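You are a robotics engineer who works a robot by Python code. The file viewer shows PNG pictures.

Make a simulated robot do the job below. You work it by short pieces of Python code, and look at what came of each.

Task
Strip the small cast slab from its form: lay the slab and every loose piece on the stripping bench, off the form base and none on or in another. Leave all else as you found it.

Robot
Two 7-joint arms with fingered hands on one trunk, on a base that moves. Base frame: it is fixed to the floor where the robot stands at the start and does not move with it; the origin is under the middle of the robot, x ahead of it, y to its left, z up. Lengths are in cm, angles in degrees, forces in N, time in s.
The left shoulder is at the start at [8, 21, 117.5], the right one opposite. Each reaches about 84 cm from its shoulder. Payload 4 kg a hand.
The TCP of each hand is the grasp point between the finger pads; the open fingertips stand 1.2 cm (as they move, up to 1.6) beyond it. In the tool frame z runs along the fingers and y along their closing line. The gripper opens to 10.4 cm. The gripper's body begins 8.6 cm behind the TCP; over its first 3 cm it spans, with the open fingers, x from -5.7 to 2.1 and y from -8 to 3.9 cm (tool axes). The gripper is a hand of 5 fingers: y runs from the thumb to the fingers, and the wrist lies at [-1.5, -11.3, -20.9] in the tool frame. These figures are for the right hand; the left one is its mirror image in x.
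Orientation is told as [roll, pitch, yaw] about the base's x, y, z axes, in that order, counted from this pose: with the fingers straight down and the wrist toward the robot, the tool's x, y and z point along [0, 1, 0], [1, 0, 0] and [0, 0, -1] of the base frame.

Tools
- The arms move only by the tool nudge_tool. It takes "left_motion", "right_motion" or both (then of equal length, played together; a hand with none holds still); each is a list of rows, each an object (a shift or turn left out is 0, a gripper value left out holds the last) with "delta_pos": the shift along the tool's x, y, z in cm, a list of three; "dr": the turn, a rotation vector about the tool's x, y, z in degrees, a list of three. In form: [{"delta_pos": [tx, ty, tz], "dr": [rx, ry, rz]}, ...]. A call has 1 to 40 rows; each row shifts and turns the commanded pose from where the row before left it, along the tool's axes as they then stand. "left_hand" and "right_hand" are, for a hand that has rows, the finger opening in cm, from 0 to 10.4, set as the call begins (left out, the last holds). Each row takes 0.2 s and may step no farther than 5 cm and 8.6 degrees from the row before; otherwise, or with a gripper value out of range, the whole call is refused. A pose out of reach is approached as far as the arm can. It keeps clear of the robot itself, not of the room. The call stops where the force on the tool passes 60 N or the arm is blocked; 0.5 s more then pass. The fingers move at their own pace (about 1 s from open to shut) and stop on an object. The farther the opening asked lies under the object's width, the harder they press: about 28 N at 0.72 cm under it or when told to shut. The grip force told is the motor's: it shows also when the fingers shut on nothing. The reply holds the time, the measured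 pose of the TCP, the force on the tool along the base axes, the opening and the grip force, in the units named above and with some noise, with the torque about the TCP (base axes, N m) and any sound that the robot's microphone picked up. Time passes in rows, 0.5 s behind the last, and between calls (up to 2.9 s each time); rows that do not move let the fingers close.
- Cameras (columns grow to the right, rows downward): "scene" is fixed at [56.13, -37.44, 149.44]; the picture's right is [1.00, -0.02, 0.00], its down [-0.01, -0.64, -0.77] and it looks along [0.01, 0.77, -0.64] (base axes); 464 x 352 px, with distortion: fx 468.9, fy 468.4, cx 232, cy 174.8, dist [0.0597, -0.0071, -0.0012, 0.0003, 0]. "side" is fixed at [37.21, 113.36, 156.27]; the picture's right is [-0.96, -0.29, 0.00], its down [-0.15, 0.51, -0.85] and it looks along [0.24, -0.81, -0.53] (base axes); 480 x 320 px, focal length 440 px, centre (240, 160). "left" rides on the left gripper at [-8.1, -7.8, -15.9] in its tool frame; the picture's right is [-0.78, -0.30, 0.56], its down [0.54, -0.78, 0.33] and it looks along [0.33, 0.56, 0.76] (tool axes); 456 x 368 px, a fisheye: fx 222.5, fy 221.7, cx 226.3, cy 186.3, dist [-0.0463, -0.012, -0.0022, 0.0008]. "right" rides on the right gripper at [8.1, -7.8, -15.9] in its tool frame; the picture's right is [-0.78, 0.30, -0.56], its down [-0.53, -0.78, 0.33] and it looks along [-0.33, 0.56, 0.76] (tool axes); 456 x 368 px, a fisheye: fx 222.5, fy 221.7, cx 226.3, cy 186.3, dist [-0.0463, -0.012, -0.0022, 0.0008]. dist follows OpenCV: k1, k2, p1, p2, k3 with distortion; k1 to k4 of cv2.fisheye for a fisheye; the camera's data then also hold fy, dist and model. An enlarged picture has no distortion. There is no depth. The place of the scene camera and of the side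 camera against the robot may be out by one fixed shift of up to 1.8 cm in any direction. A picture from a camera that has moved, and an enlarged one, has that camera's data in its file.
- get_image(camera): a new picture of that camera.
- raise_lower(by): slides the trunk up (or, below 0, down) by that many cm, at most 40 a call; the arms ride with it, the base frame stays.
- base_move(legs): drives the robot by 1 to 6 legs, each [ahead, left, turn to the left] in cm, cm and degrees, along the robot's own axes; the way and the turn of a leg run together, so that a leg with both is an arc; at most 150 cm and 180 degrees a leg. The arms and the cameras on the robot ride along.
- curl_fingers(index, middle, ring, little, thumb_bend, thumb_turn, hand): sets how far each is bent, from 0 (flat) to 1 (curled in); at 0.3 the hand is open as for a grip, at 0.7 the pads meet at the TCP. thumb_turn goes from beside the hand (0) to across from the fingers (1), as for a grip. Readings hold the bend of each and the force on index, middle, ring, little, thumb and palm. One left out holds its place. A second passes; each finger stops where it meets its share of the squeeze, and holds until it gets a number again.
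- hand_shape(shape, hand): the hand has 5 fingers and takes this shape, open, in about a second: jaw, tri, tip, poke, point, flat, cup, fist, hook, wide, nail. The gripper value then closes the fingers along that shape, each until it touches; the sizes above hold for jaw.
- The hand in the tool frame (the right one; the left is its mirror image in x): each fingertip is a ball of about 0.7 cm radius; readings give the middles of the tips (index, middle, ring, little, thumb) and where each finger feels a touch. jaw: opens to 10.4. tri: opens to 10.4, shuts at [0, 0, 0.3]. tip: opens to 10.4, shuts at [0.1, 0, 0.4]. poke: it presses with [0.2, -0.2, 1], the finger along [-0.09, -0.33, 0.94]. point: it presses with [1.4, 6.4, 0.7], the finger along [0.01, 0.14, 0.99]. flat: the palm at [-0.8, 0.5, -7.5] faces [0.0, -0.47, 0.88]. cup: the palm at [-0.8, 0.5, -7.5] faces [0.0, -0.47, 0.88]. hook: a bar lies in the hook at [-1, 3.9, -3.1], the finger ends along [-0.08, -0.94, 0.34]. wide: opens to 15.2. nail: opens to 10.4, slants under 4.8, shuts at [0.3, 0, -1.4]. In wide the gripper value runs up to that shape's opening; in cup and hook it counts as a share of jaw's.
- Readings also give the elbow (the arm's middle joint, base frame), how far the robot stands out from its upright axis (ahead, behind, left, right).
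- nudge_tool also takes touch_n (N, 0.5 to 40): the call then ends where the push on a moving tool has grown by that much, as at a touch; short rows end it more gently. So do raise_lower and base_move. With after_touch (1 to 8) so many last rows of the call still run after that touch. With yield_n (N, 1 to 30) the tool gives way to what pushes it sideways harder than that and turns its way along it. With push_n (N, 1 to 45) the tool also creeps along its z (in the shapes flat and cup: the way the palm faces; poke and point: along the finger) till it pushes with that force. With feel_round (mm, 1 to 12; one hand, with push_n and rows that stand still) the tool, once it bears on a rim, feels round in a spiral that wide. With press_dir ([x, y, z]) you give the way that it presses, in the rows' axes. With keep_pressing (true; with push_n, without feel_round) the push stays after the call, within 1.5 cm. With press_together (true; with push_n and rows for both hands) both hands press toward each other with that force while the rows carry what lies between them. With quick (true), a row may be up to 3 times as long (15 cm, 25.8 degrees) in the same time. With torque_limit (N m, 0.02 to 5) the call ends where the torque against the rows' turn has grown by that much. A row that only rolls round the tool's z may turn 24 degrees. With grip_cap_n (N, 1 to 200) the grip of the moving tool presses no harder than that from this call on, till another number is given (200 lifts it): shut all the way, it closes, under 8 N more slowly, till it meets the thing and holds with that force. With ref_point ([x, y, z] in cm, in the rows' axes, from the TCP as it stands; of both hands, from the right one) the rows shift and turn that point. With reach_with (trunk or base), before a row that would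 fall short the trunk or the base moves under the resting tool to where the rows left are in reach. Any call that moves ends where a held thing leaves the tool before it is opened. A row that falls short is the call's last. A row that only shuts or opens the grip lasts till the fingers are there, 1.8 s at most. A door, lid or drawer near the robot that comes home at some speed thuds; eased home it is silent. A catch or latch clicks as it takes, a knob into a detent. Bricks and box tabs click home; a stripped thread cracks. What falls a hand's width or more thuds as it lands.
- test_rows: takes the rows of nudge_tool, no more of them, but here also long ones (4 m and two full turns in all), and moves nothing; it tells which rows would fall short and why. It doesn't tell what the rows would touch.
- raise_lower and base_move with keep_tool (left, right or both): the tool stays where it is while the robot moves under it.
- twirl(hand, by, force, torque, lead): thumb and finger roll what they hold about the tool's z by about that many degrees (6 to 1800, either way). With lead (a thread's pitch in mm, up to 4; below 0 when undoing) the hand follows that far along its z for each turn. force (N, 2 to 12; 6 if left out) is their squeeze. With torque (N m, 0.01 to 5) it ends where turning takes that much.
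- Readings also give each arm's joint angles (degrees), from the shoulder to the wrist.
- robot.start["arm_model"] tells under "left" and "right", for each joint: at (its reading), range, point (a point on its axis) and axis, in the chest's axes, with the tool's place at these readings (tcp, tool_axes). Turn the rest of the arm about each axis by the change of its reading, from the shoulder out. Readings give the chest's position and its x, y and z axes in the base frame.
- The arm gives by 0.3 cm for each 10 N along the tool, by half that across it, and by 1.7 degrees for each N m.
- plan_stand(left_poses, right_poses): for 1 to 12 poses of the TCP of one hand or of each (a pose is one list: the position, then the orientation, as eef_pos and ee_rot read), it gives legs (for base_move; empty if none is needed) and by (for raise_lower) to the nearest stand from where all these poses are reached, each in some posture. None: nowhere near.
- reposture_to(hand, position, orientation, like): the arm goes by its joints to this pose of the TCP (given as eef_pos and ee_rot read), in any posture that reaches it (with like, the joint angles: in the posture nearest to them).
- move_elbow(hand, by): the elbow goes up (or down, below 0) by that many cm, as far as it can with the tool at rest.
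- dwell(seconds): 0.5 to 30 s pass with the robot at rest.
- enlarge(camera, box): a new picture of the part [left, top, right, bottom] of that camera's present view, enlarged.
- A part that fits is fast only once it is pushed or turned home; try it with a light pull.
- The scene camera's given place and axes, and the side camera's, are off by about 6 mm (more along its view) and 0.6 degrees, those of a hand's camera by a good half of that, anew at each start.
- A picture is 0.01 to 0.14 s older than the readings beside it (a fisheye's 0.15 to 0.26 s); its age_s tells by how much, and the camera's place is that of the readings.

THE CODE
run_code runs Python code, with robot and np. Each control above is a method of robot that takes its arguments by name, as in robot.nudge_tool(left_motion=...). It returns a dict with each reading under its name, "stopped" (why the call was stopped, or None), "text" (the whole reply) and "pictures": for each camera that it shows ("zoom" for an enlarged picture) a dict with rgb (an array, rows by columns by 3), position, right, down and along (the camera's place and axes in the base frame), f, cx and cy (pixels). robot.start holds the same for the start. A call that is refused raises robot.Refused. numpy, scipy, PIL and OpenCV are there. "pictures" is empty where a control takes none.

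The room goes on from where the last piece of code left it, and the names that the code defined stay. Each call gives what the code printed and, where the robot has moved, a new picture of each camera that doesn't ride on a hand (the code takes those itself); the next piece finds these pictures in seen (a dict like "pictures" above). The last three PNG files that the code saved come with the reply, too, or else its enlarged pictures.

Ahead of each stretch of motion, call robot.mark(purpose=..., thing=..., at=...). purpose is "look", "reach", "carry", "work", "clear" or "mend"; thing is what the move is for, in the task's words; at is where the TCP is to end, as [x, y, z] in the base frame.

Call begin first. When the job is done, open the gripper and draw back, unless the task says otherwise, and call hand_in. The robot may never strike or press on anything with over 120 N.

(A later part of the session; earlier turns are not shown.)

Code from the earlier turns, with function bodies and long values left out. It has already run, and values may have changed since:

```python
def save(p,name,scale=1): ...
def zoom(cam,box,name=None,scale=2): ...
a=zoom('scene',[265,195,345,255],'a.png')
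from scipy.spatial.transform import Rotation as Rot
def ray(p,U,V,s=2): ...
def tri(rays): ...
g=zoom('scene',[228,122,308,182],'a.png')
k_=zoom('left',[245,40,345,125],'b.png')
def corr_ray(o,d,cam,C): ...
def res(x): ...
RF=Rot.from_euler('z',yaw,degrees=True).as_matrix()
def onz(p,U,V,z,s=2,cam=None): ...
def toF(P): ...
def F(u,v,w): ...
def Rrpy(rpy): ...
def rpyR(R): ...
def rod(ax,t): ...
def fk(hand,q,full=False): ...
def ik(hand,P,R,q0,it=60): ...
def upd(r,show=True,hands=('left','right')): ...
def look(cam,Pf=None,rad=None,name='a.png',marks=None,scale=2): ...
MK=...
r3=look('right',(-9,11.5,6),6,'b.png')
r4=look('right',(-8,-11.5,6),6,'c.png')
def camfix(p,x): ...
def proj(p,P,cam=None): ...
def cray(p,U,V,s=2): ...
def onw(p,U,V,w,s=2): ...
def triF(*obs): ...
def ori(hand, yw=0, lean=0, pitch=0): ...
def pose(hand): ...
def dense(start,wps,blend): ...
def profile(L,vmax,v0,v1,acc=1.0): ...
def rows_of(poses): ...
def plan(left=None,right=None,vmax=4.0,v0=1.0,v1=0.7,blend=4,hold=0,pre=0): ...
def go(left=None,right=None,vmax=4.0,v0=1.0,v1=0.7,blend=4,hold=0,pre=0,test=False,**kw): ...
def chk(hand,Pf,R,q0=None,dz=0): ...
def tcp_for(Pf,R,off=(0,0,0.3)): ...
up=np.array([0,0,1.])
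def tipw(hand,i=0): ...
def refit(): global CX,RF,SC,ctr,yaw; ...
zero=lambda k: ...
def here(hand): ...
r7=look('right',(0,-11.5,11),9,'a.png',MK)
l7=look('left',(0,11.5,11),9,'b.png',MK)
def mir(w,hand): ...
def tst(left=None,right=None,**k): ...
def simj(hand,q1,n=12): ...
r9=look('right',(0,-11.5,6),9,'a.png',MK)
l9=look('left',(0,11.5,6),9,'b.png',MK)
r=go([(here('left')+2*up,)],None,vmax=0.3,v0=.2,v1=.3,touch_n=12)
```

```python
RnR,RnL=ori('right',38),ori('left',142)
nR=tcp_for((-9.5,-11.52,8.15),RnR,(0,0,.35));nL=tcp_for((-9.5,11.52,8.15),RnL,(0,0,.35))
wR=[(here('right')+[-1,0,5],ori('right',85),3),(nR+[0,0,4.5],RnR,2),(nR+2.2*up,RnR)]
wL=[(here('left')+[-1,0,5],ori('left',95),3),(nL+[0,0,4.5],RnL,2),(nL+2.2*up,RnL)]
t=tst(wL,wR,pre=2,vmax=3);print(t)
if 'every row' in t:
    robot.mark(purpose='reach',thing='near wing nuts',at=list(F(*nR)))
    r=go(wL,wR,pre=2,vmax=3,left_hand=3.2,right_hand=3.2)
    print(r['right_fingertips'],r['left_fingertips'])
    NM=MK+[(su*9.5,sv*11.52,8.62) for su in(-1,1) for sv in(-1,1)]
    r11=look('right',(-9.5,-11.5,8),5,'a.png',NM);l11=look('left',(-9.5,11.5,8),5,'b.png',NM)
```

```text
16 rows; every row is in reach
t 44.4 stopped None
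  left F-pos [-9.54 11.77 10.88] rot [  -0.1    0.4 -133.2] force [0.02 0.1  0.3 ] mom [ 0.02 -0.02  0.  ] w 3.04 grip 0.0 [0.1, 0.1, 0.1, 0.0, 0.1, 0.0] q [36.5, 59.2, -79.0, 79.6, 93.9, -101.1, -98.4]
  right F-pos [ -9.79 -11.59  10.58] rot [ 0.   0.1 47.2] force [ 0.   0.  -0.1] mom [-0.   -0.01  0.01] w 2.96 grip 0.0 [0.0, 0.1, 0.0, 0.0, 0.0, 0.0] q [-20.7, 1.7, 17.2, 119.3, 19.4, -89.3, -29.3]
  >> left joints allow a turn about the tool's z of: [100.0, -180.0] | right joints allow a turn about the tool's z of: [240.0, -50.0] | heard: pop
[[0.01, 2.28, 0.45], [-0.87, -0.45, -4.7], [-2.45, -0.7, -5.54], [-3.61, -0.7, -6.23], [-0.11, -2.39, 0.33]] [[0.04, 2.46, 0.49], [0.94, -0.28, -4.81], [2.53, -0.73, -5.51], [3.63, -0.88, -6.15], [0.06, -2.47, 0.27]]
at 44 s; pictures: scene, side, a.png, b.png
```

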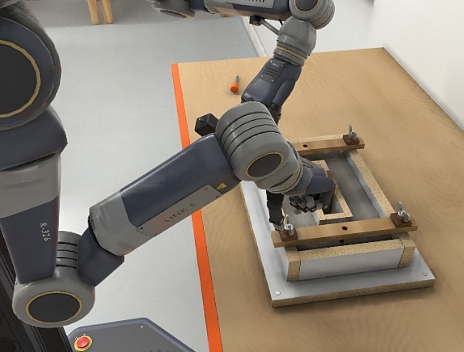

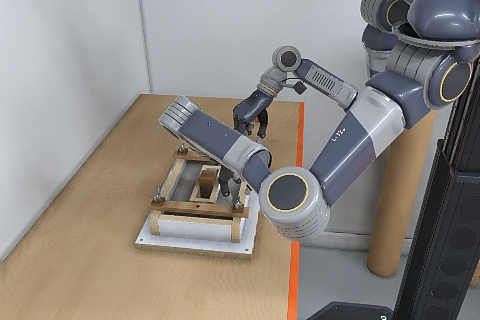

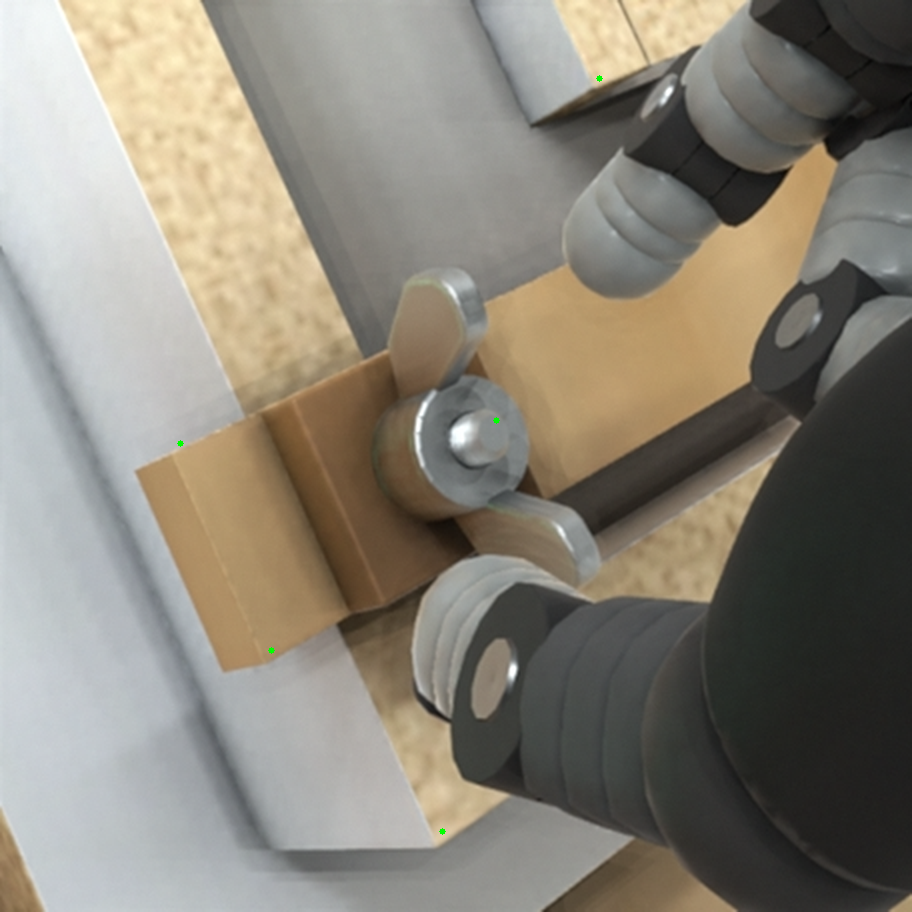

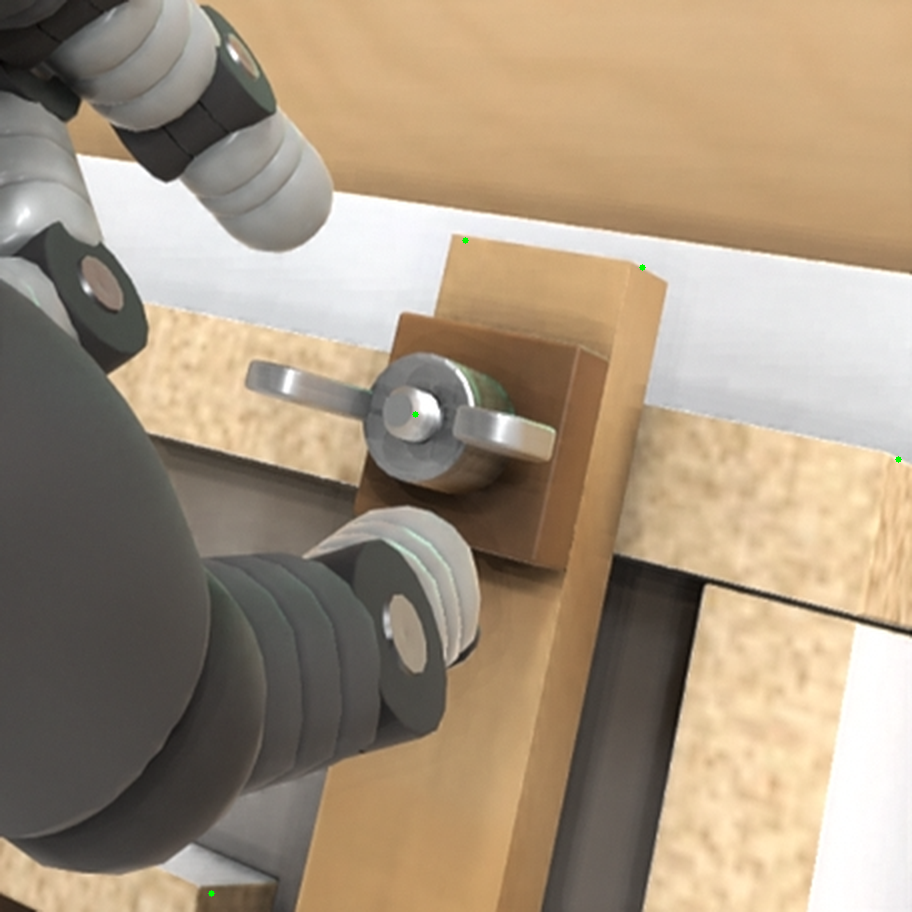

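```python
s12=look('scene',(3,-13,4),14,'a.png',NM);s13=look('side',(3,13,4),14,'b.png',NM);r12=look('right',name='c.png',marks=NM)
```

```text
at 44 s; pictures: a.png, b.png, c.png
```

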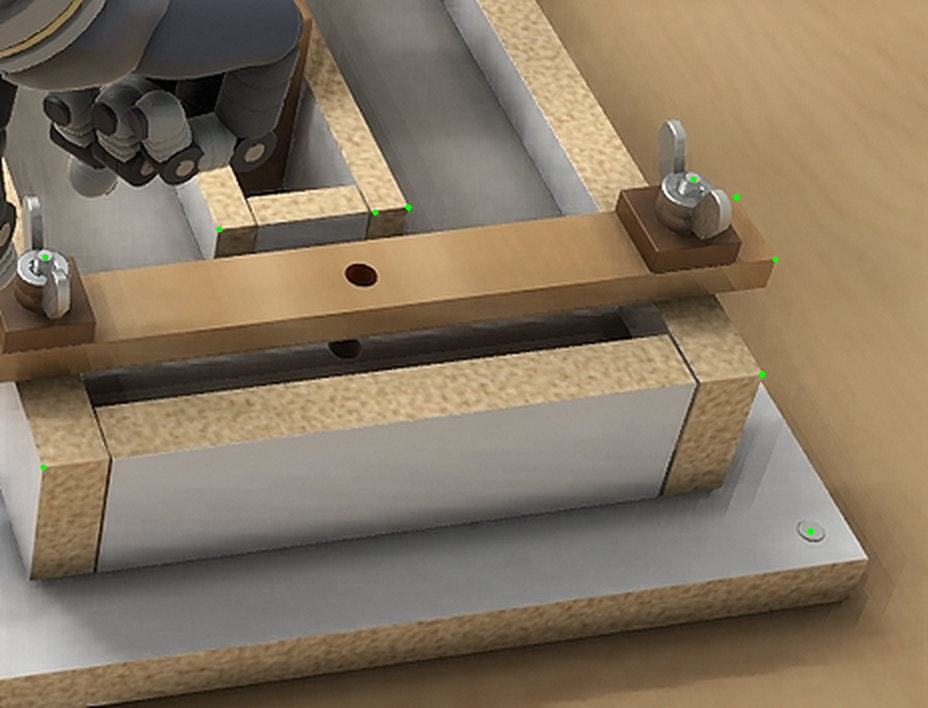

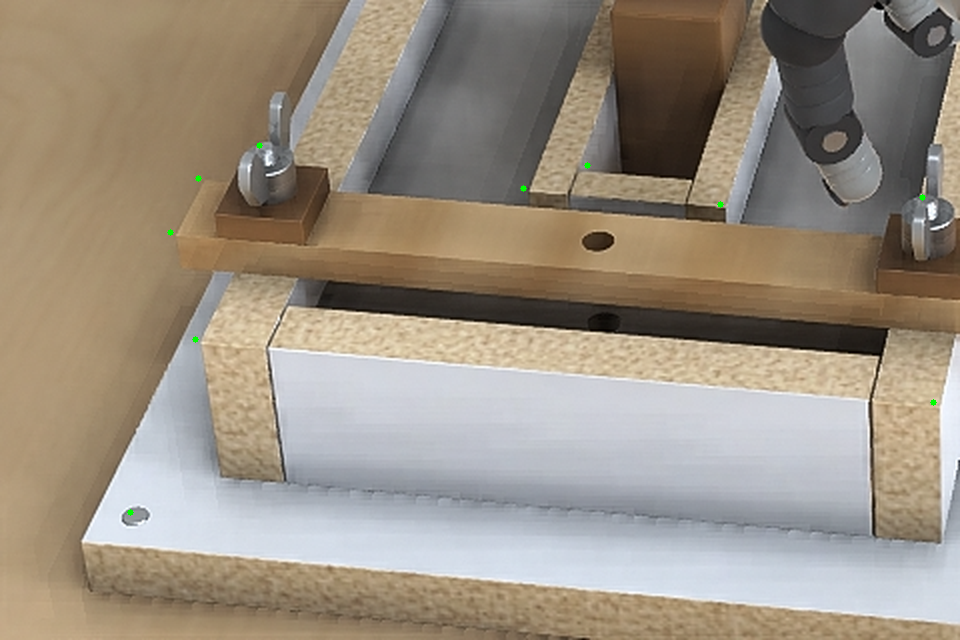

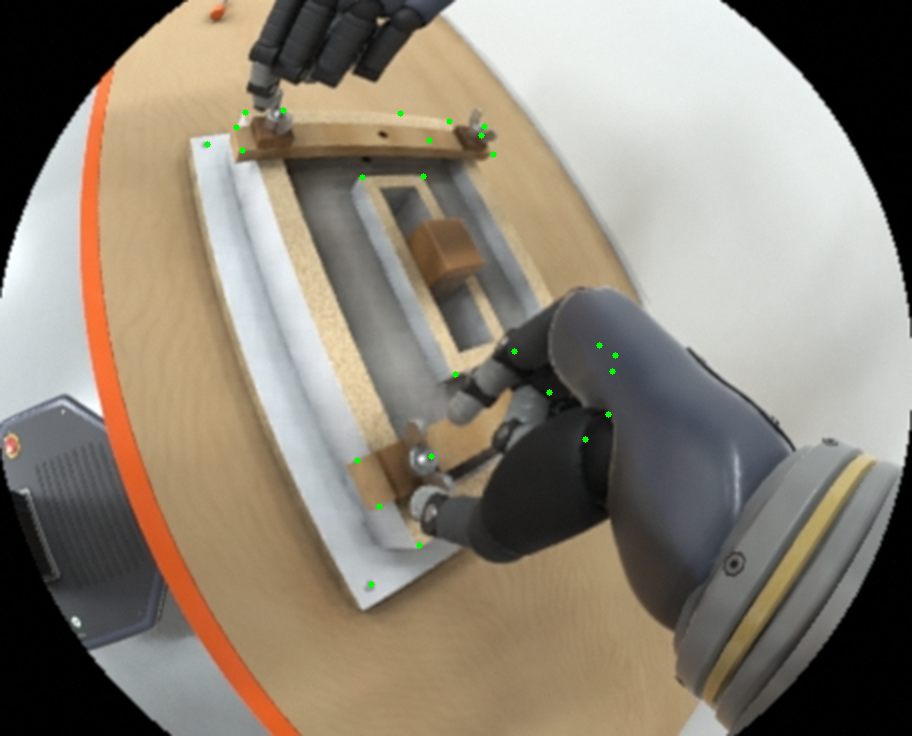

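```python
aR=onw(r11,490,434,8.62);aL=onw(l11,400,410,8.62);print(aR,aL)
nR=tcp_for((aR[0],aR[1],8.2),RnR,(0,0,.35));nL=tcp_for((aL[0],aL[1],8.2),RnL,(0,0,.35))
r=go([(nL,RnL)],[(nR,RnR)],vmax=0.7,v0=.7,v1=.4,touch_n=4)
r11=look('right',(-9.5,-11.5,8),4,'a.png',NM);l11=look('left',(-9.5,11.5,8),4,'b.png',NM)
```

```text
[ -9.65 -11.63   8.62] [-9.51 11.3   8.62]
t 46.0 stopped None
  left F-pos [-9.58 11.16  8.49] rot [   0.    -0.2 -133.1] force [-0.28  0.14  0.1 ] mom [ 0.01  0.01 -0.02] w 3.04 grip 0.0 [0.0, 0.0, 0.0, 0.1, 0.0, 0.0] q [35.7, 57.5, -81.1, 77.0, 92.8, -98.5, -100.8]
  right F-pos [ -9.46 -11.5    8.53] rot [ 0.2  0.3 46.6] force [0.71 0.7  0.1 ] mom [-0.02  0.   -0.02] w 2.96 grip 0.0 [0.0, 0.0, 0.0, 0.0, 0.0, 0.0] q [-21.0, -0.7, 16.7, 116.8, 19.4, -84.3, -29.5]
  >> left joints allow a turn about the tool's z of: [100.0, -250.0] | right joints allow a turn about the tool's z of: [100.0, -60.0]
at 46 s; pictures: scene, side, a.png, b.png
```

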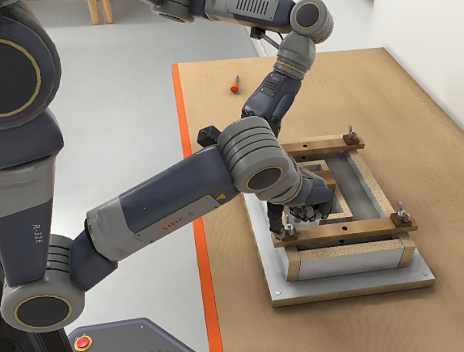

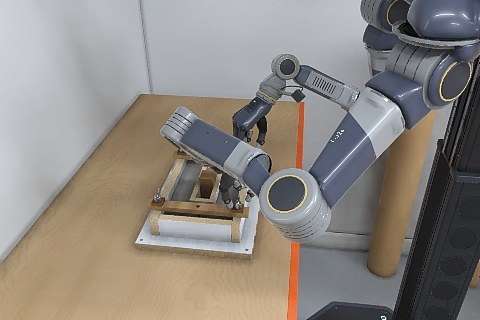

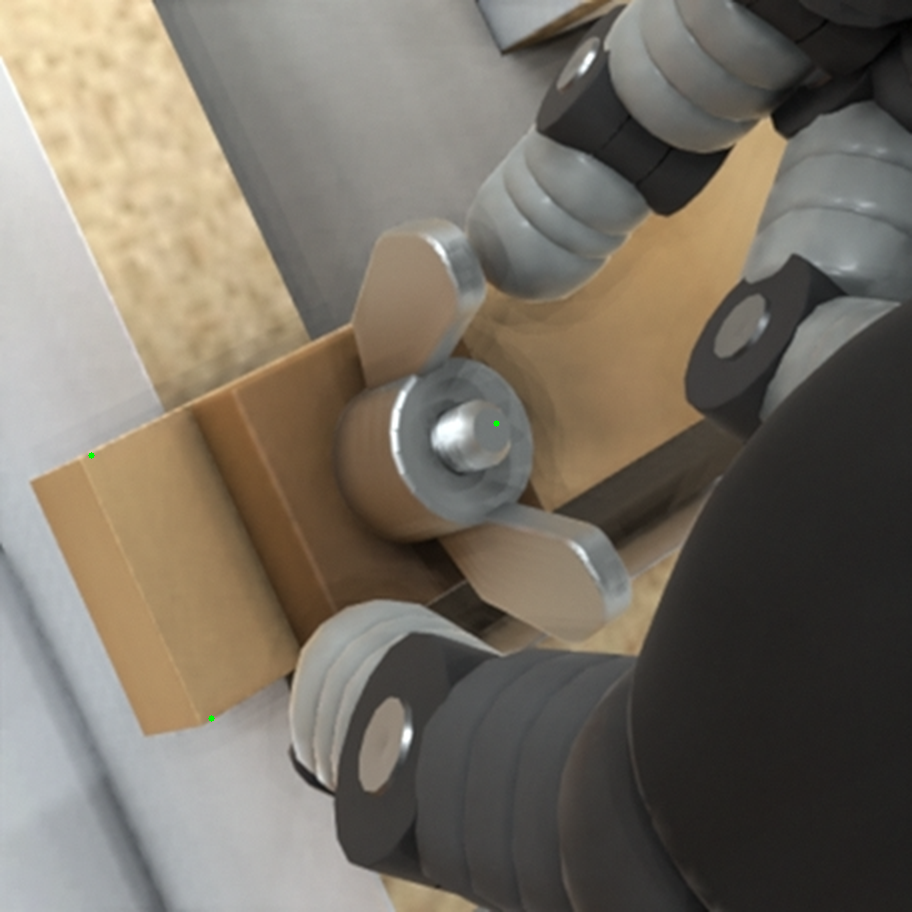

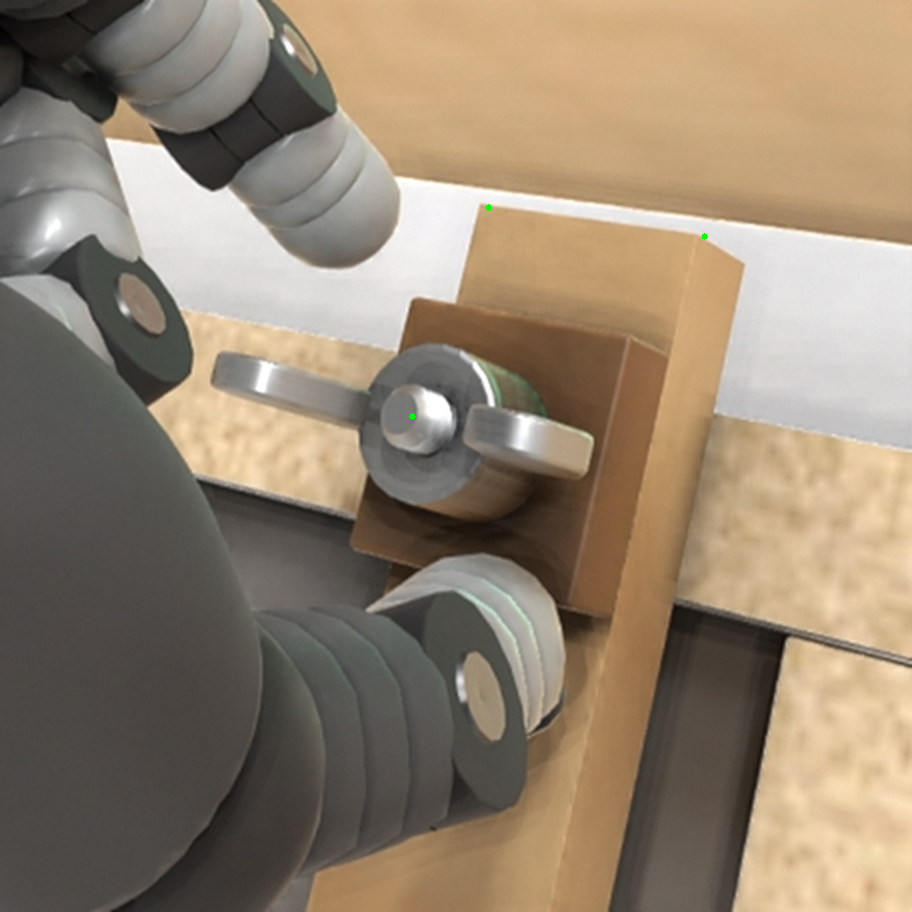

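```python
aR=onw(r11,490,431,8.62);aL=onw(l11,400,418,8.62);print(aR,aL,aR-here('right'),aL-here('left'))
for hd,p in(('right',r11),('left',l11)):
    P,R=pose(hd);print(hd,R.T@(np.array(p['position'])-P))
    print([((proj(p,tipw(hd,i))[0]+.5)*2-.5).round() for i in(0,4)])
```

```text
[ -9.6  -11.56   8.62] [-9.46 11.4   8.62] [-0.15 -0.05  0.09] [0.12 0.24 0.13]
right [  8.19  -7.86 -15.97]
[array([538., 222.]), array([398., 684.])]
left [ -8.04  -7.83 -15.68]
[array([337., 201.]), array([489., 661.])]
at 46 s; pictures: none, as the robot has not moved
```

```python
def shift_rows(hand,dF,n=1):
    R=pose(hand)[1];return [{'delta_pos':[float(x) for x in R.T@RF@np.array(dF,float)/n]} for _ in range(n)]
r=upd(robot.nudge_tool(left_motion=shift_rows('left',(0.1,0.2,0))+zero(4),right_motion=shift_rows('right',(-0.12,-0.05,0))+zero(4),left_hand=0.0,right_hand=0.0))
print(r['right_fingertips'],r['left_fingertips'])
for n in (6,9,12,15):
    tw=[{'dr':[0,0,-10]}]*n
    print(n,robot.test_rows(left_motion=tw,right_motion=tw)['text'].split('\n')[0])
r12=look('right',(-9.5,-11.5,8),4,'a.png',NM);l12=look('left',(-9.5,11.5,8),4,'b.png',NM);s12=look('scene',(-9.5,-11.5,8),4,'c.png')
```

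```text
t 47.5 stopped None
  left F-pos [-9.63 11.37  8.82] rot [   0.1   -0.3 -133.3] force [-1.45 -0.89  8.2 ] mom [-0.02  0.01  0.  ] w 0.67 grip 27.9 [24.6, 0.1, 0.0, 0.1, 34.0, 0.1] q [35.6, 57.8, -80.8, 76.8, 93.1, -98.8, -100.9]
  right F-pos [ -9.52 -11.49   8.88] rot [-0.1 -0.6 46.5] force [3.98 2.83 2.2 ] mom [ 0.08 -0.09 -0.07] w 0.45 grip 27.7 [25.9, 0.0, 0.0, 0.1, 18.1, 0.0] q [-20.9, -1.0, 16.9, 117.3, 19.9, -83.8, -29.6]
  >> left joints allow a turn about the tool's z of: [100.0, -250.0] | right joints allow a turn about the tool's z of: [100.0, -60.0]
[[0.12, 0.55, 0.33], [-0.81, -0.44, -5.06], [-2.46, -0.73, -5.89], [-3.63, -0.81, -6.59], [0.1, -0.43, 0.1]] [[-0.18, 0.27, 0.17], [0.9, -0.36, -5.2], [2.48, -0.74, -5.96], [3.67, -0.73, -6.58], [0.18, -0.62, -0.01]]
6 every row is in reach
9 every row is in reach
12 every row is in reach
15 every row is in reach
at 47 s; pictures: scene, side, a.png, b.png, c.png
```

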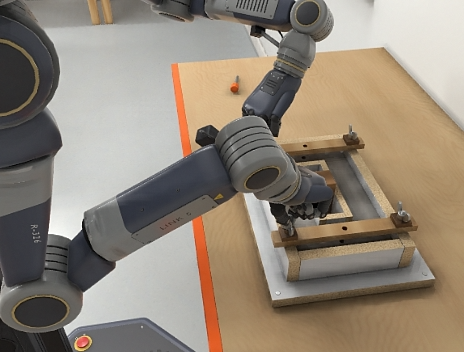

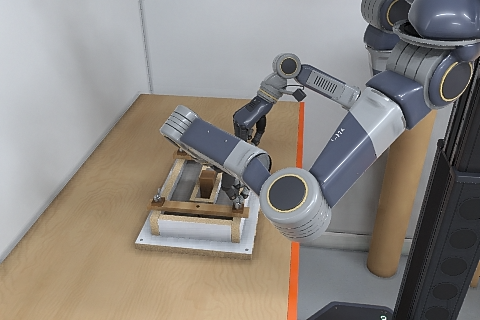

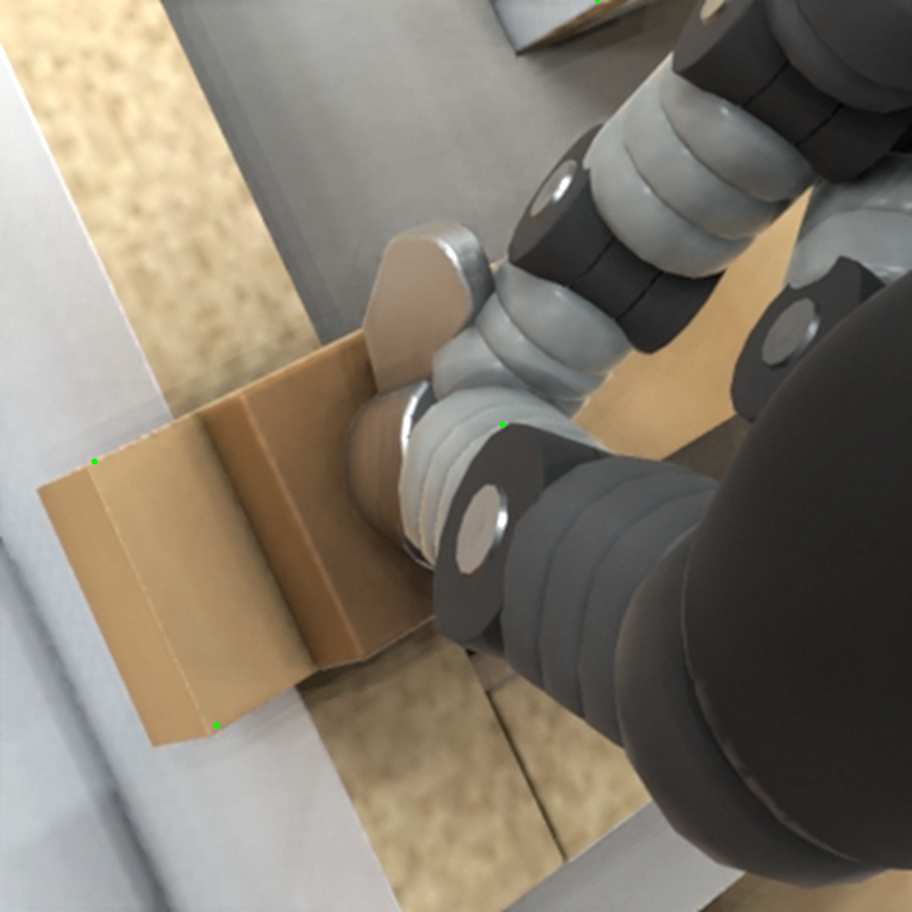

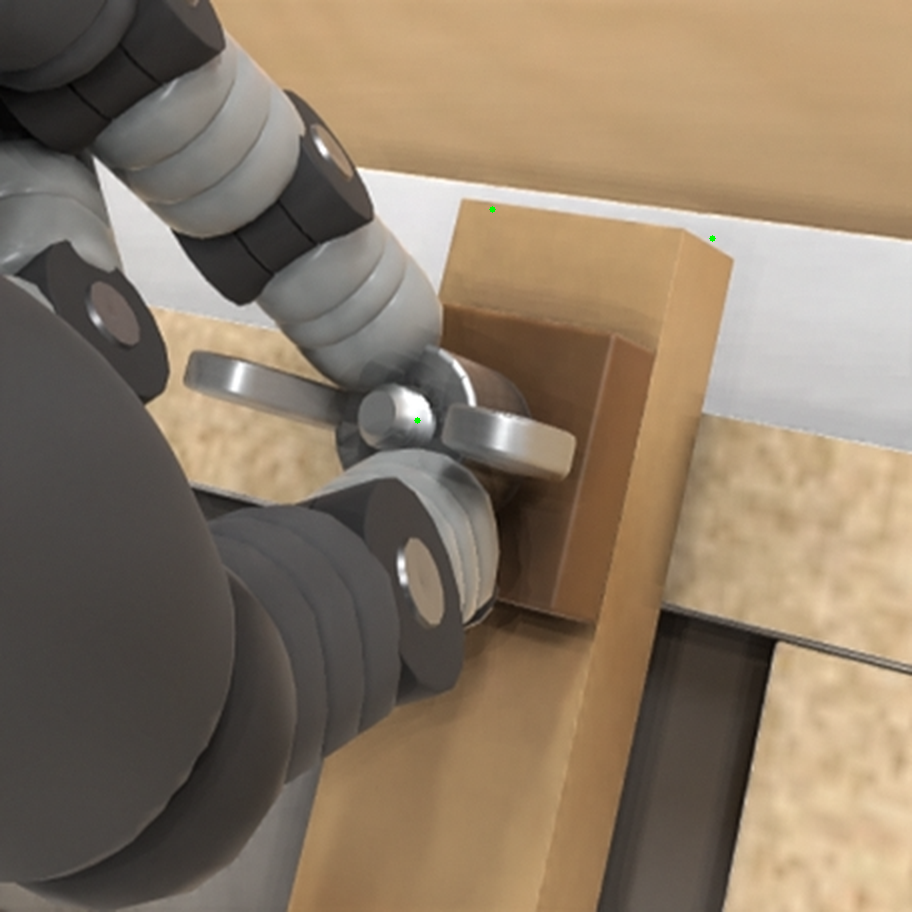

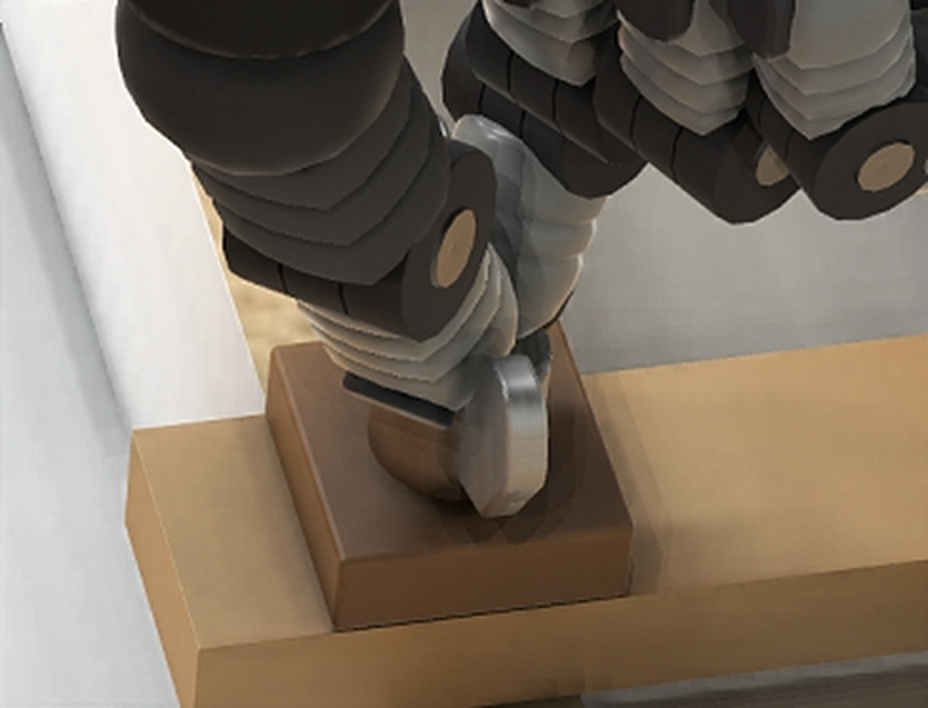

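```python
s12=look('scene',(-9.5,11.5,8),4,'a.png');s13=look('side',(-9.5,11.5,8),5,'b.png');l12=look('left',(-9.5,11.5,8),4,'c.png',NM)
```

```text
at 47 s; pictures: a.png, b.png, c.png
```

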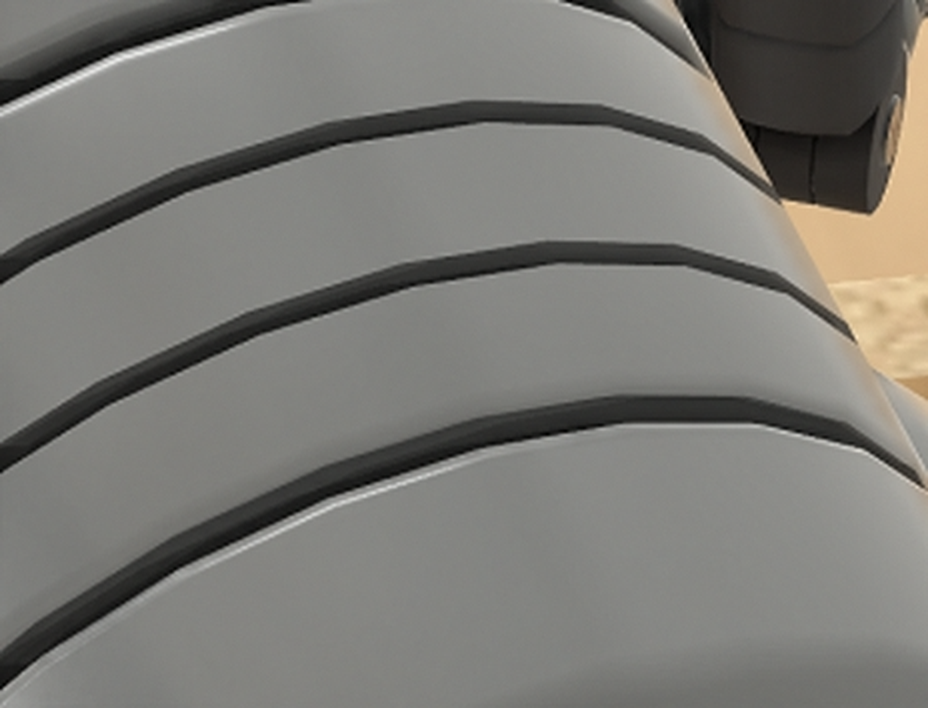

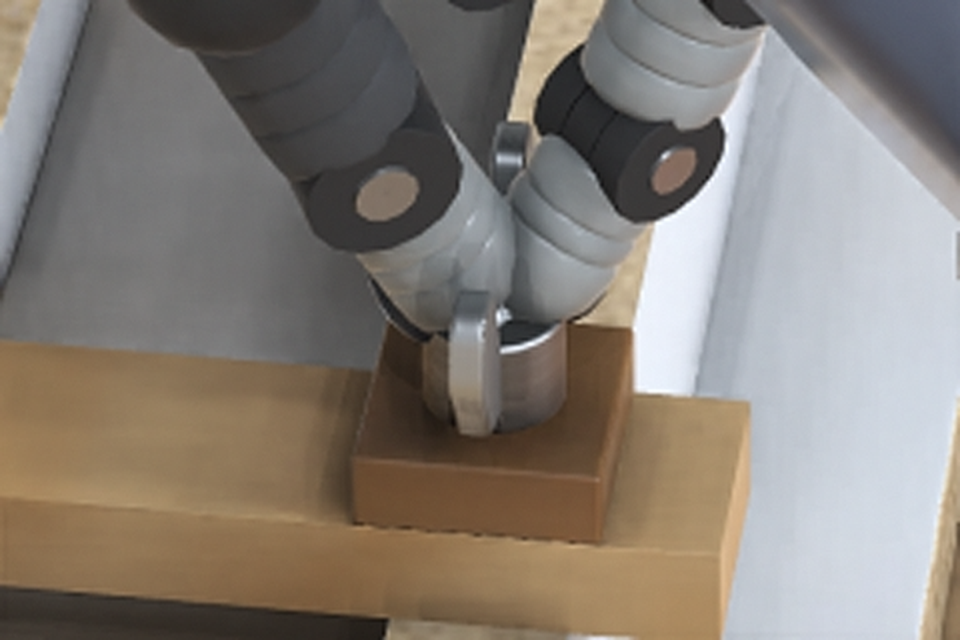

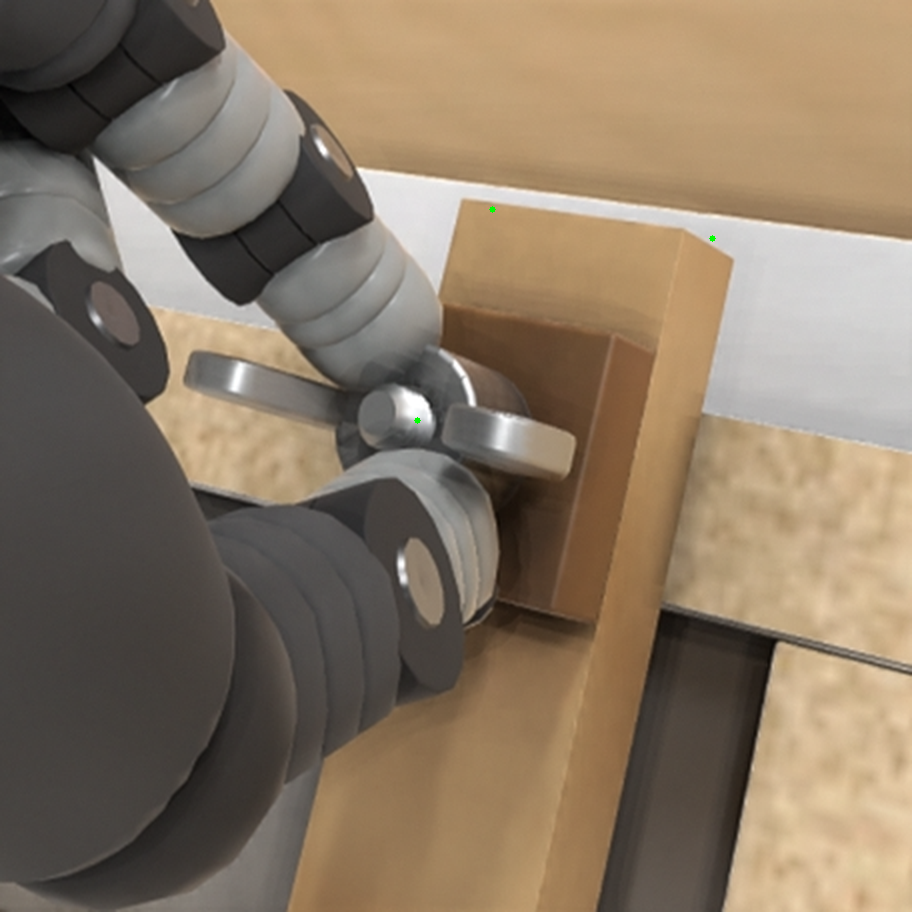

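```python
robot.mark(purpose='work',thing='near wing nuts',at=list(F(-9.5,-11.5,8.8)))
rows=[{'delta_pos':[0,0,-0.3]}]+zero(2)+[{'dr':[0,0,-6]}]*10
r=upd(robot.nudge_tool(left_motion=rows,right_motion=rows,left_hand=1.5,right_hand=1.5,torque_limit=0.4))
print(r['right_fingertips'],r['left_fingertips'])
r12=look('right',(-9.5,-11.5,8),4,'a.png',NM);l12=look('left',(-9.5,11.5,8),4,'b.png',NM);s13=look('side',(-9.5,11.5,8),5,'c.png')
```

```text
t 51.3 stopped None
  left F-pos [-9.47 11.38  8.88] rot [ -0.1   0.  -73.6] force [2.35 1.46 2.4 ] mom [ 0.02 -0.06 -0.14] w 1.41 grip 0.2 [2.4, 0.0, 0.0, 0.1, 5.8, 0.0] q [60.9, 43.5, -84.8, 100.8, 72.4, -77.2, -50.3]
  right F-pos [ -9.58 -11.37   8.91] rot [ -0.3   0.1 106.5] force [0.27 2.39 2.3 ] mom [ 0.03 -0.02 -0.05] w 1.32 grip 0.8 [3.4, 0.0, 0.1, 0.0, 3.2, 0.0] q [0.3, 19.5, 2.3, 95.5, 40.2, -115.5, -82.3]
  >> left joints allow a turn about the tool's z of: [160.0, -190.0] | right joints allow a turn about the tool's z of: [150.0, 0.0]
[[0.05, 1.4, 0.47], [-0.76, -0.28, -5.23], [-2.46, -0.73, -5.89], [-3.71, -0.77, -6.51], [0.19, -0.97, 0.23]] [[0.07, 1.5, 0.37], [0.91, -0.39, -4.73], [2.55, -0.7, -5.58], [3.65, -0.75, -6.11], [0.14, -1.53, 0.44]]
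at 51 s; pictures: scene, side, a.png, b.png, c.png
```

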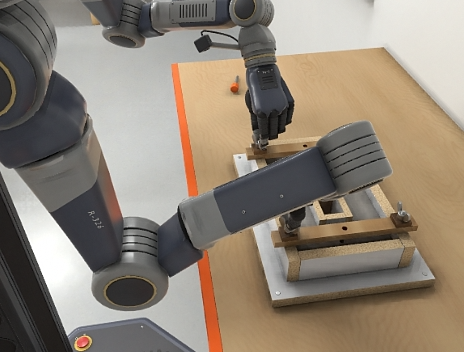

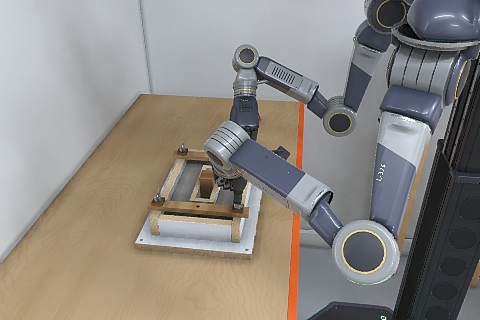

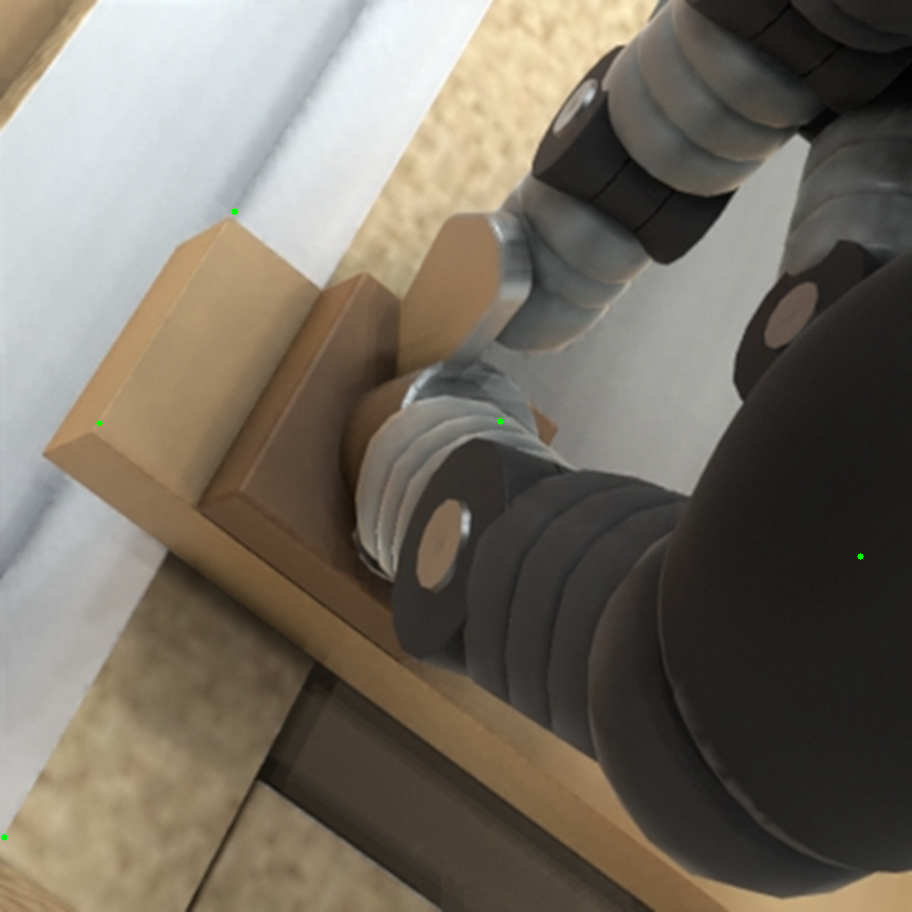

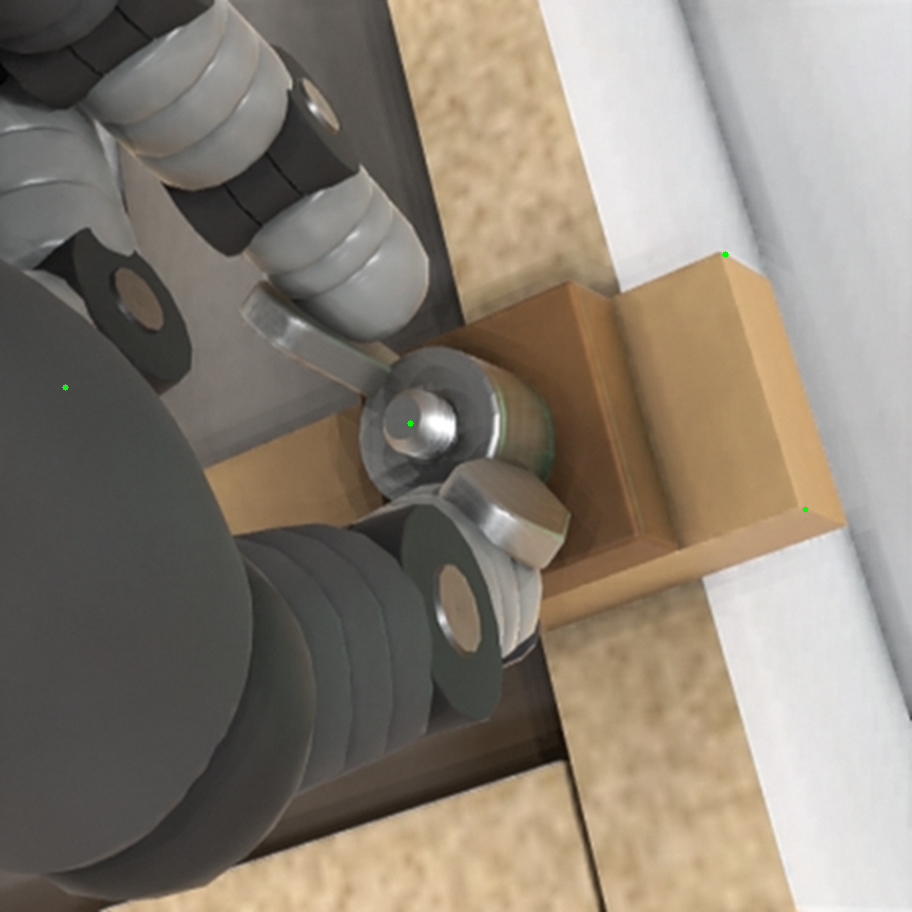

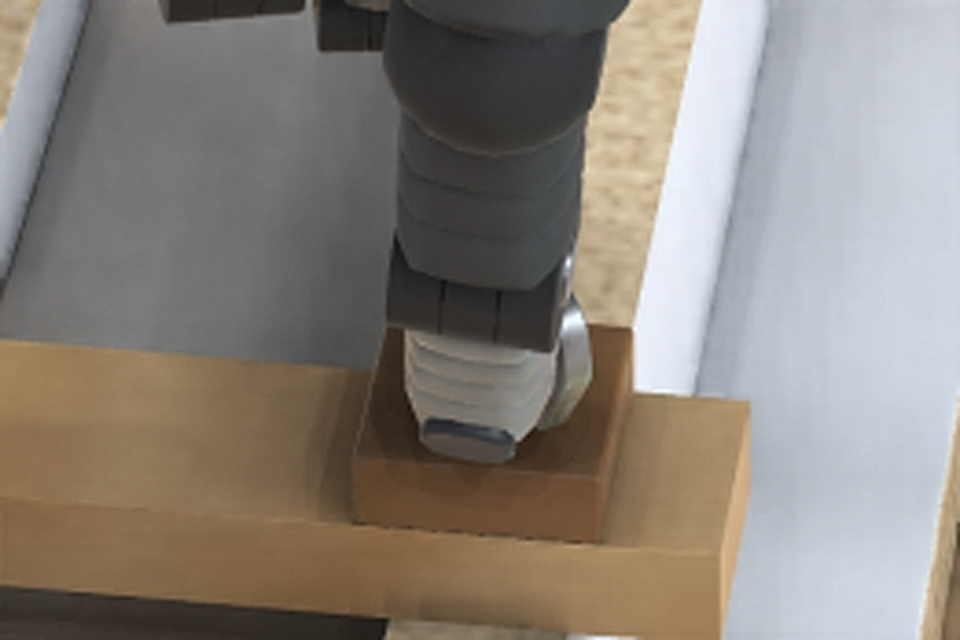

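```python
CMD={}
def cpose(hand):
    P,R=pose(hand)
    if hand in CMD and np.linalg.norm(CMD[hand][0]-P)<0.6:
        P2,R2=CMD[hand];return 0.6*P2+0.4*P,R2@Rot.from_rotvec(0.4*Rot.from_matrix(R2.T@R).as_rotvec()).as_matrix()
    return P,R
def play(paths,**kw):
    m={hd+'_motion':rows_of(ps) for hd,ps in paths.items()}
    if kw.pop('test',False): return robot.test_rows(**m)['text'].split('\n')[0]
    r=robot.nudge_tool(**m,**kw)
    for hd,ps in paths.items():
        if r['stopped'] is None and 'out of reach' not in r['text']: CMD[hd]=ps[-1]
        else: CMD.pop(hd,None)
    return upd(r,hands=list(paths))
TH=np.array([0,-3.95,0.3])
def crank(hand,axis,a0,a1,w0,w1,yw0,yw1,n,rad=1.8):
    out=[]
    for t in np.arange(1,n+1)/n:
        a_=np.radians(a0+t*(a1-a0));R=ori(hand,yw0+t*(yw1-yw0))
        out.append((F(axis[0]+rad*np.cos(a_),axis[1]+rad*np.sin(a_),w0+t*(w1-w0))-R@TH,R))
    return out
AX={'right':(-9.56,-11.54),'left':(-9.48,11.45)}
pR_=[cpose('right')]+crank('right',AX['right'],277,277,8.7,8.7,97.7,97.7,1)*2+crank('right',AX['right'],277,277+360,8.7,8.8,97.7,45,13)
pL_=[cpose('left')]+crank('left',AX['left'],97,97,8.7,8.7,82.4,82.4,1)*2+crank('left',AX['left'],97,97+360,8.7,8.8,82.4,45,13)
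t=play({'right':pR_,'left':pL_},test=True);print(t)
if 'every row' in t:
    r=play({'right':pR_,'left':pL_},left_hand=6.5,right_hand=6.5)
    print(r['right_fingertips'],r['left_fingertips'],toF(tipw('right',4)),toF(tipw('left',4)))
    r12=look('right',(-9.5,-11.5,8),4,'a.png',NM);l12=look('left',(-9.5,11.5,8),4,'b.png',NM);s13=look('side',(-9.5,11.5,8),5,'c.png')
```

```text
every row is in reach
t 54.8 stopped None
  right F-pos [ -6.57 -10.87   9.24] rot [ 0.6  0.1 53.7] force [0.36 0.35 0.7 ] mom [-0.02 -0.02 -0.03] w 6.49 grip 0.0 [0.0, 0.0, 0.1, 0.0, 0.0, 0.1] q [-6.8, 7.9, 4.8, 109.7, 23.9, -89.1, -36.8]
  left F-pos [-7.   10.18  9.05] rot [ -0.1   0.  -36. ] force [ 1.63  0.76 -0.5 ] mom [-0.01 -0.02 -0.08] w 6.88 grip 0.1 [0.1, 0.1, 0.0, 0.1, 1.9, 0.0] q [64.9, 32.9, -88.0, 110.2, 41.3, -71.5, -10.3]
  >> left joints allow a turn about the tool's z of: [190.0, -90.0] | right joints allow a turn about the tool's z of: [230.0, -190.0]
[[-0.06, 3.88, 0.42], [-0.83, -0.36, -4.64], [-2.52, -0.68, -5.64], [-3.59, -0.76, -6.24], [0.05, -4.11, 0.3]] [[-0.01, 3.99, 0.45], [0.91, -0.39, -4.73], [2.55, -0.7, -5.58], [3.65, -0.75, -6.11], [0.33, -4.27, 0.2]] [ -9.52 -13.73   8.95] [-9.8  13.43  8.85]
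at 55 s; pictures: scene, side, a.png, b.png, c.png
```

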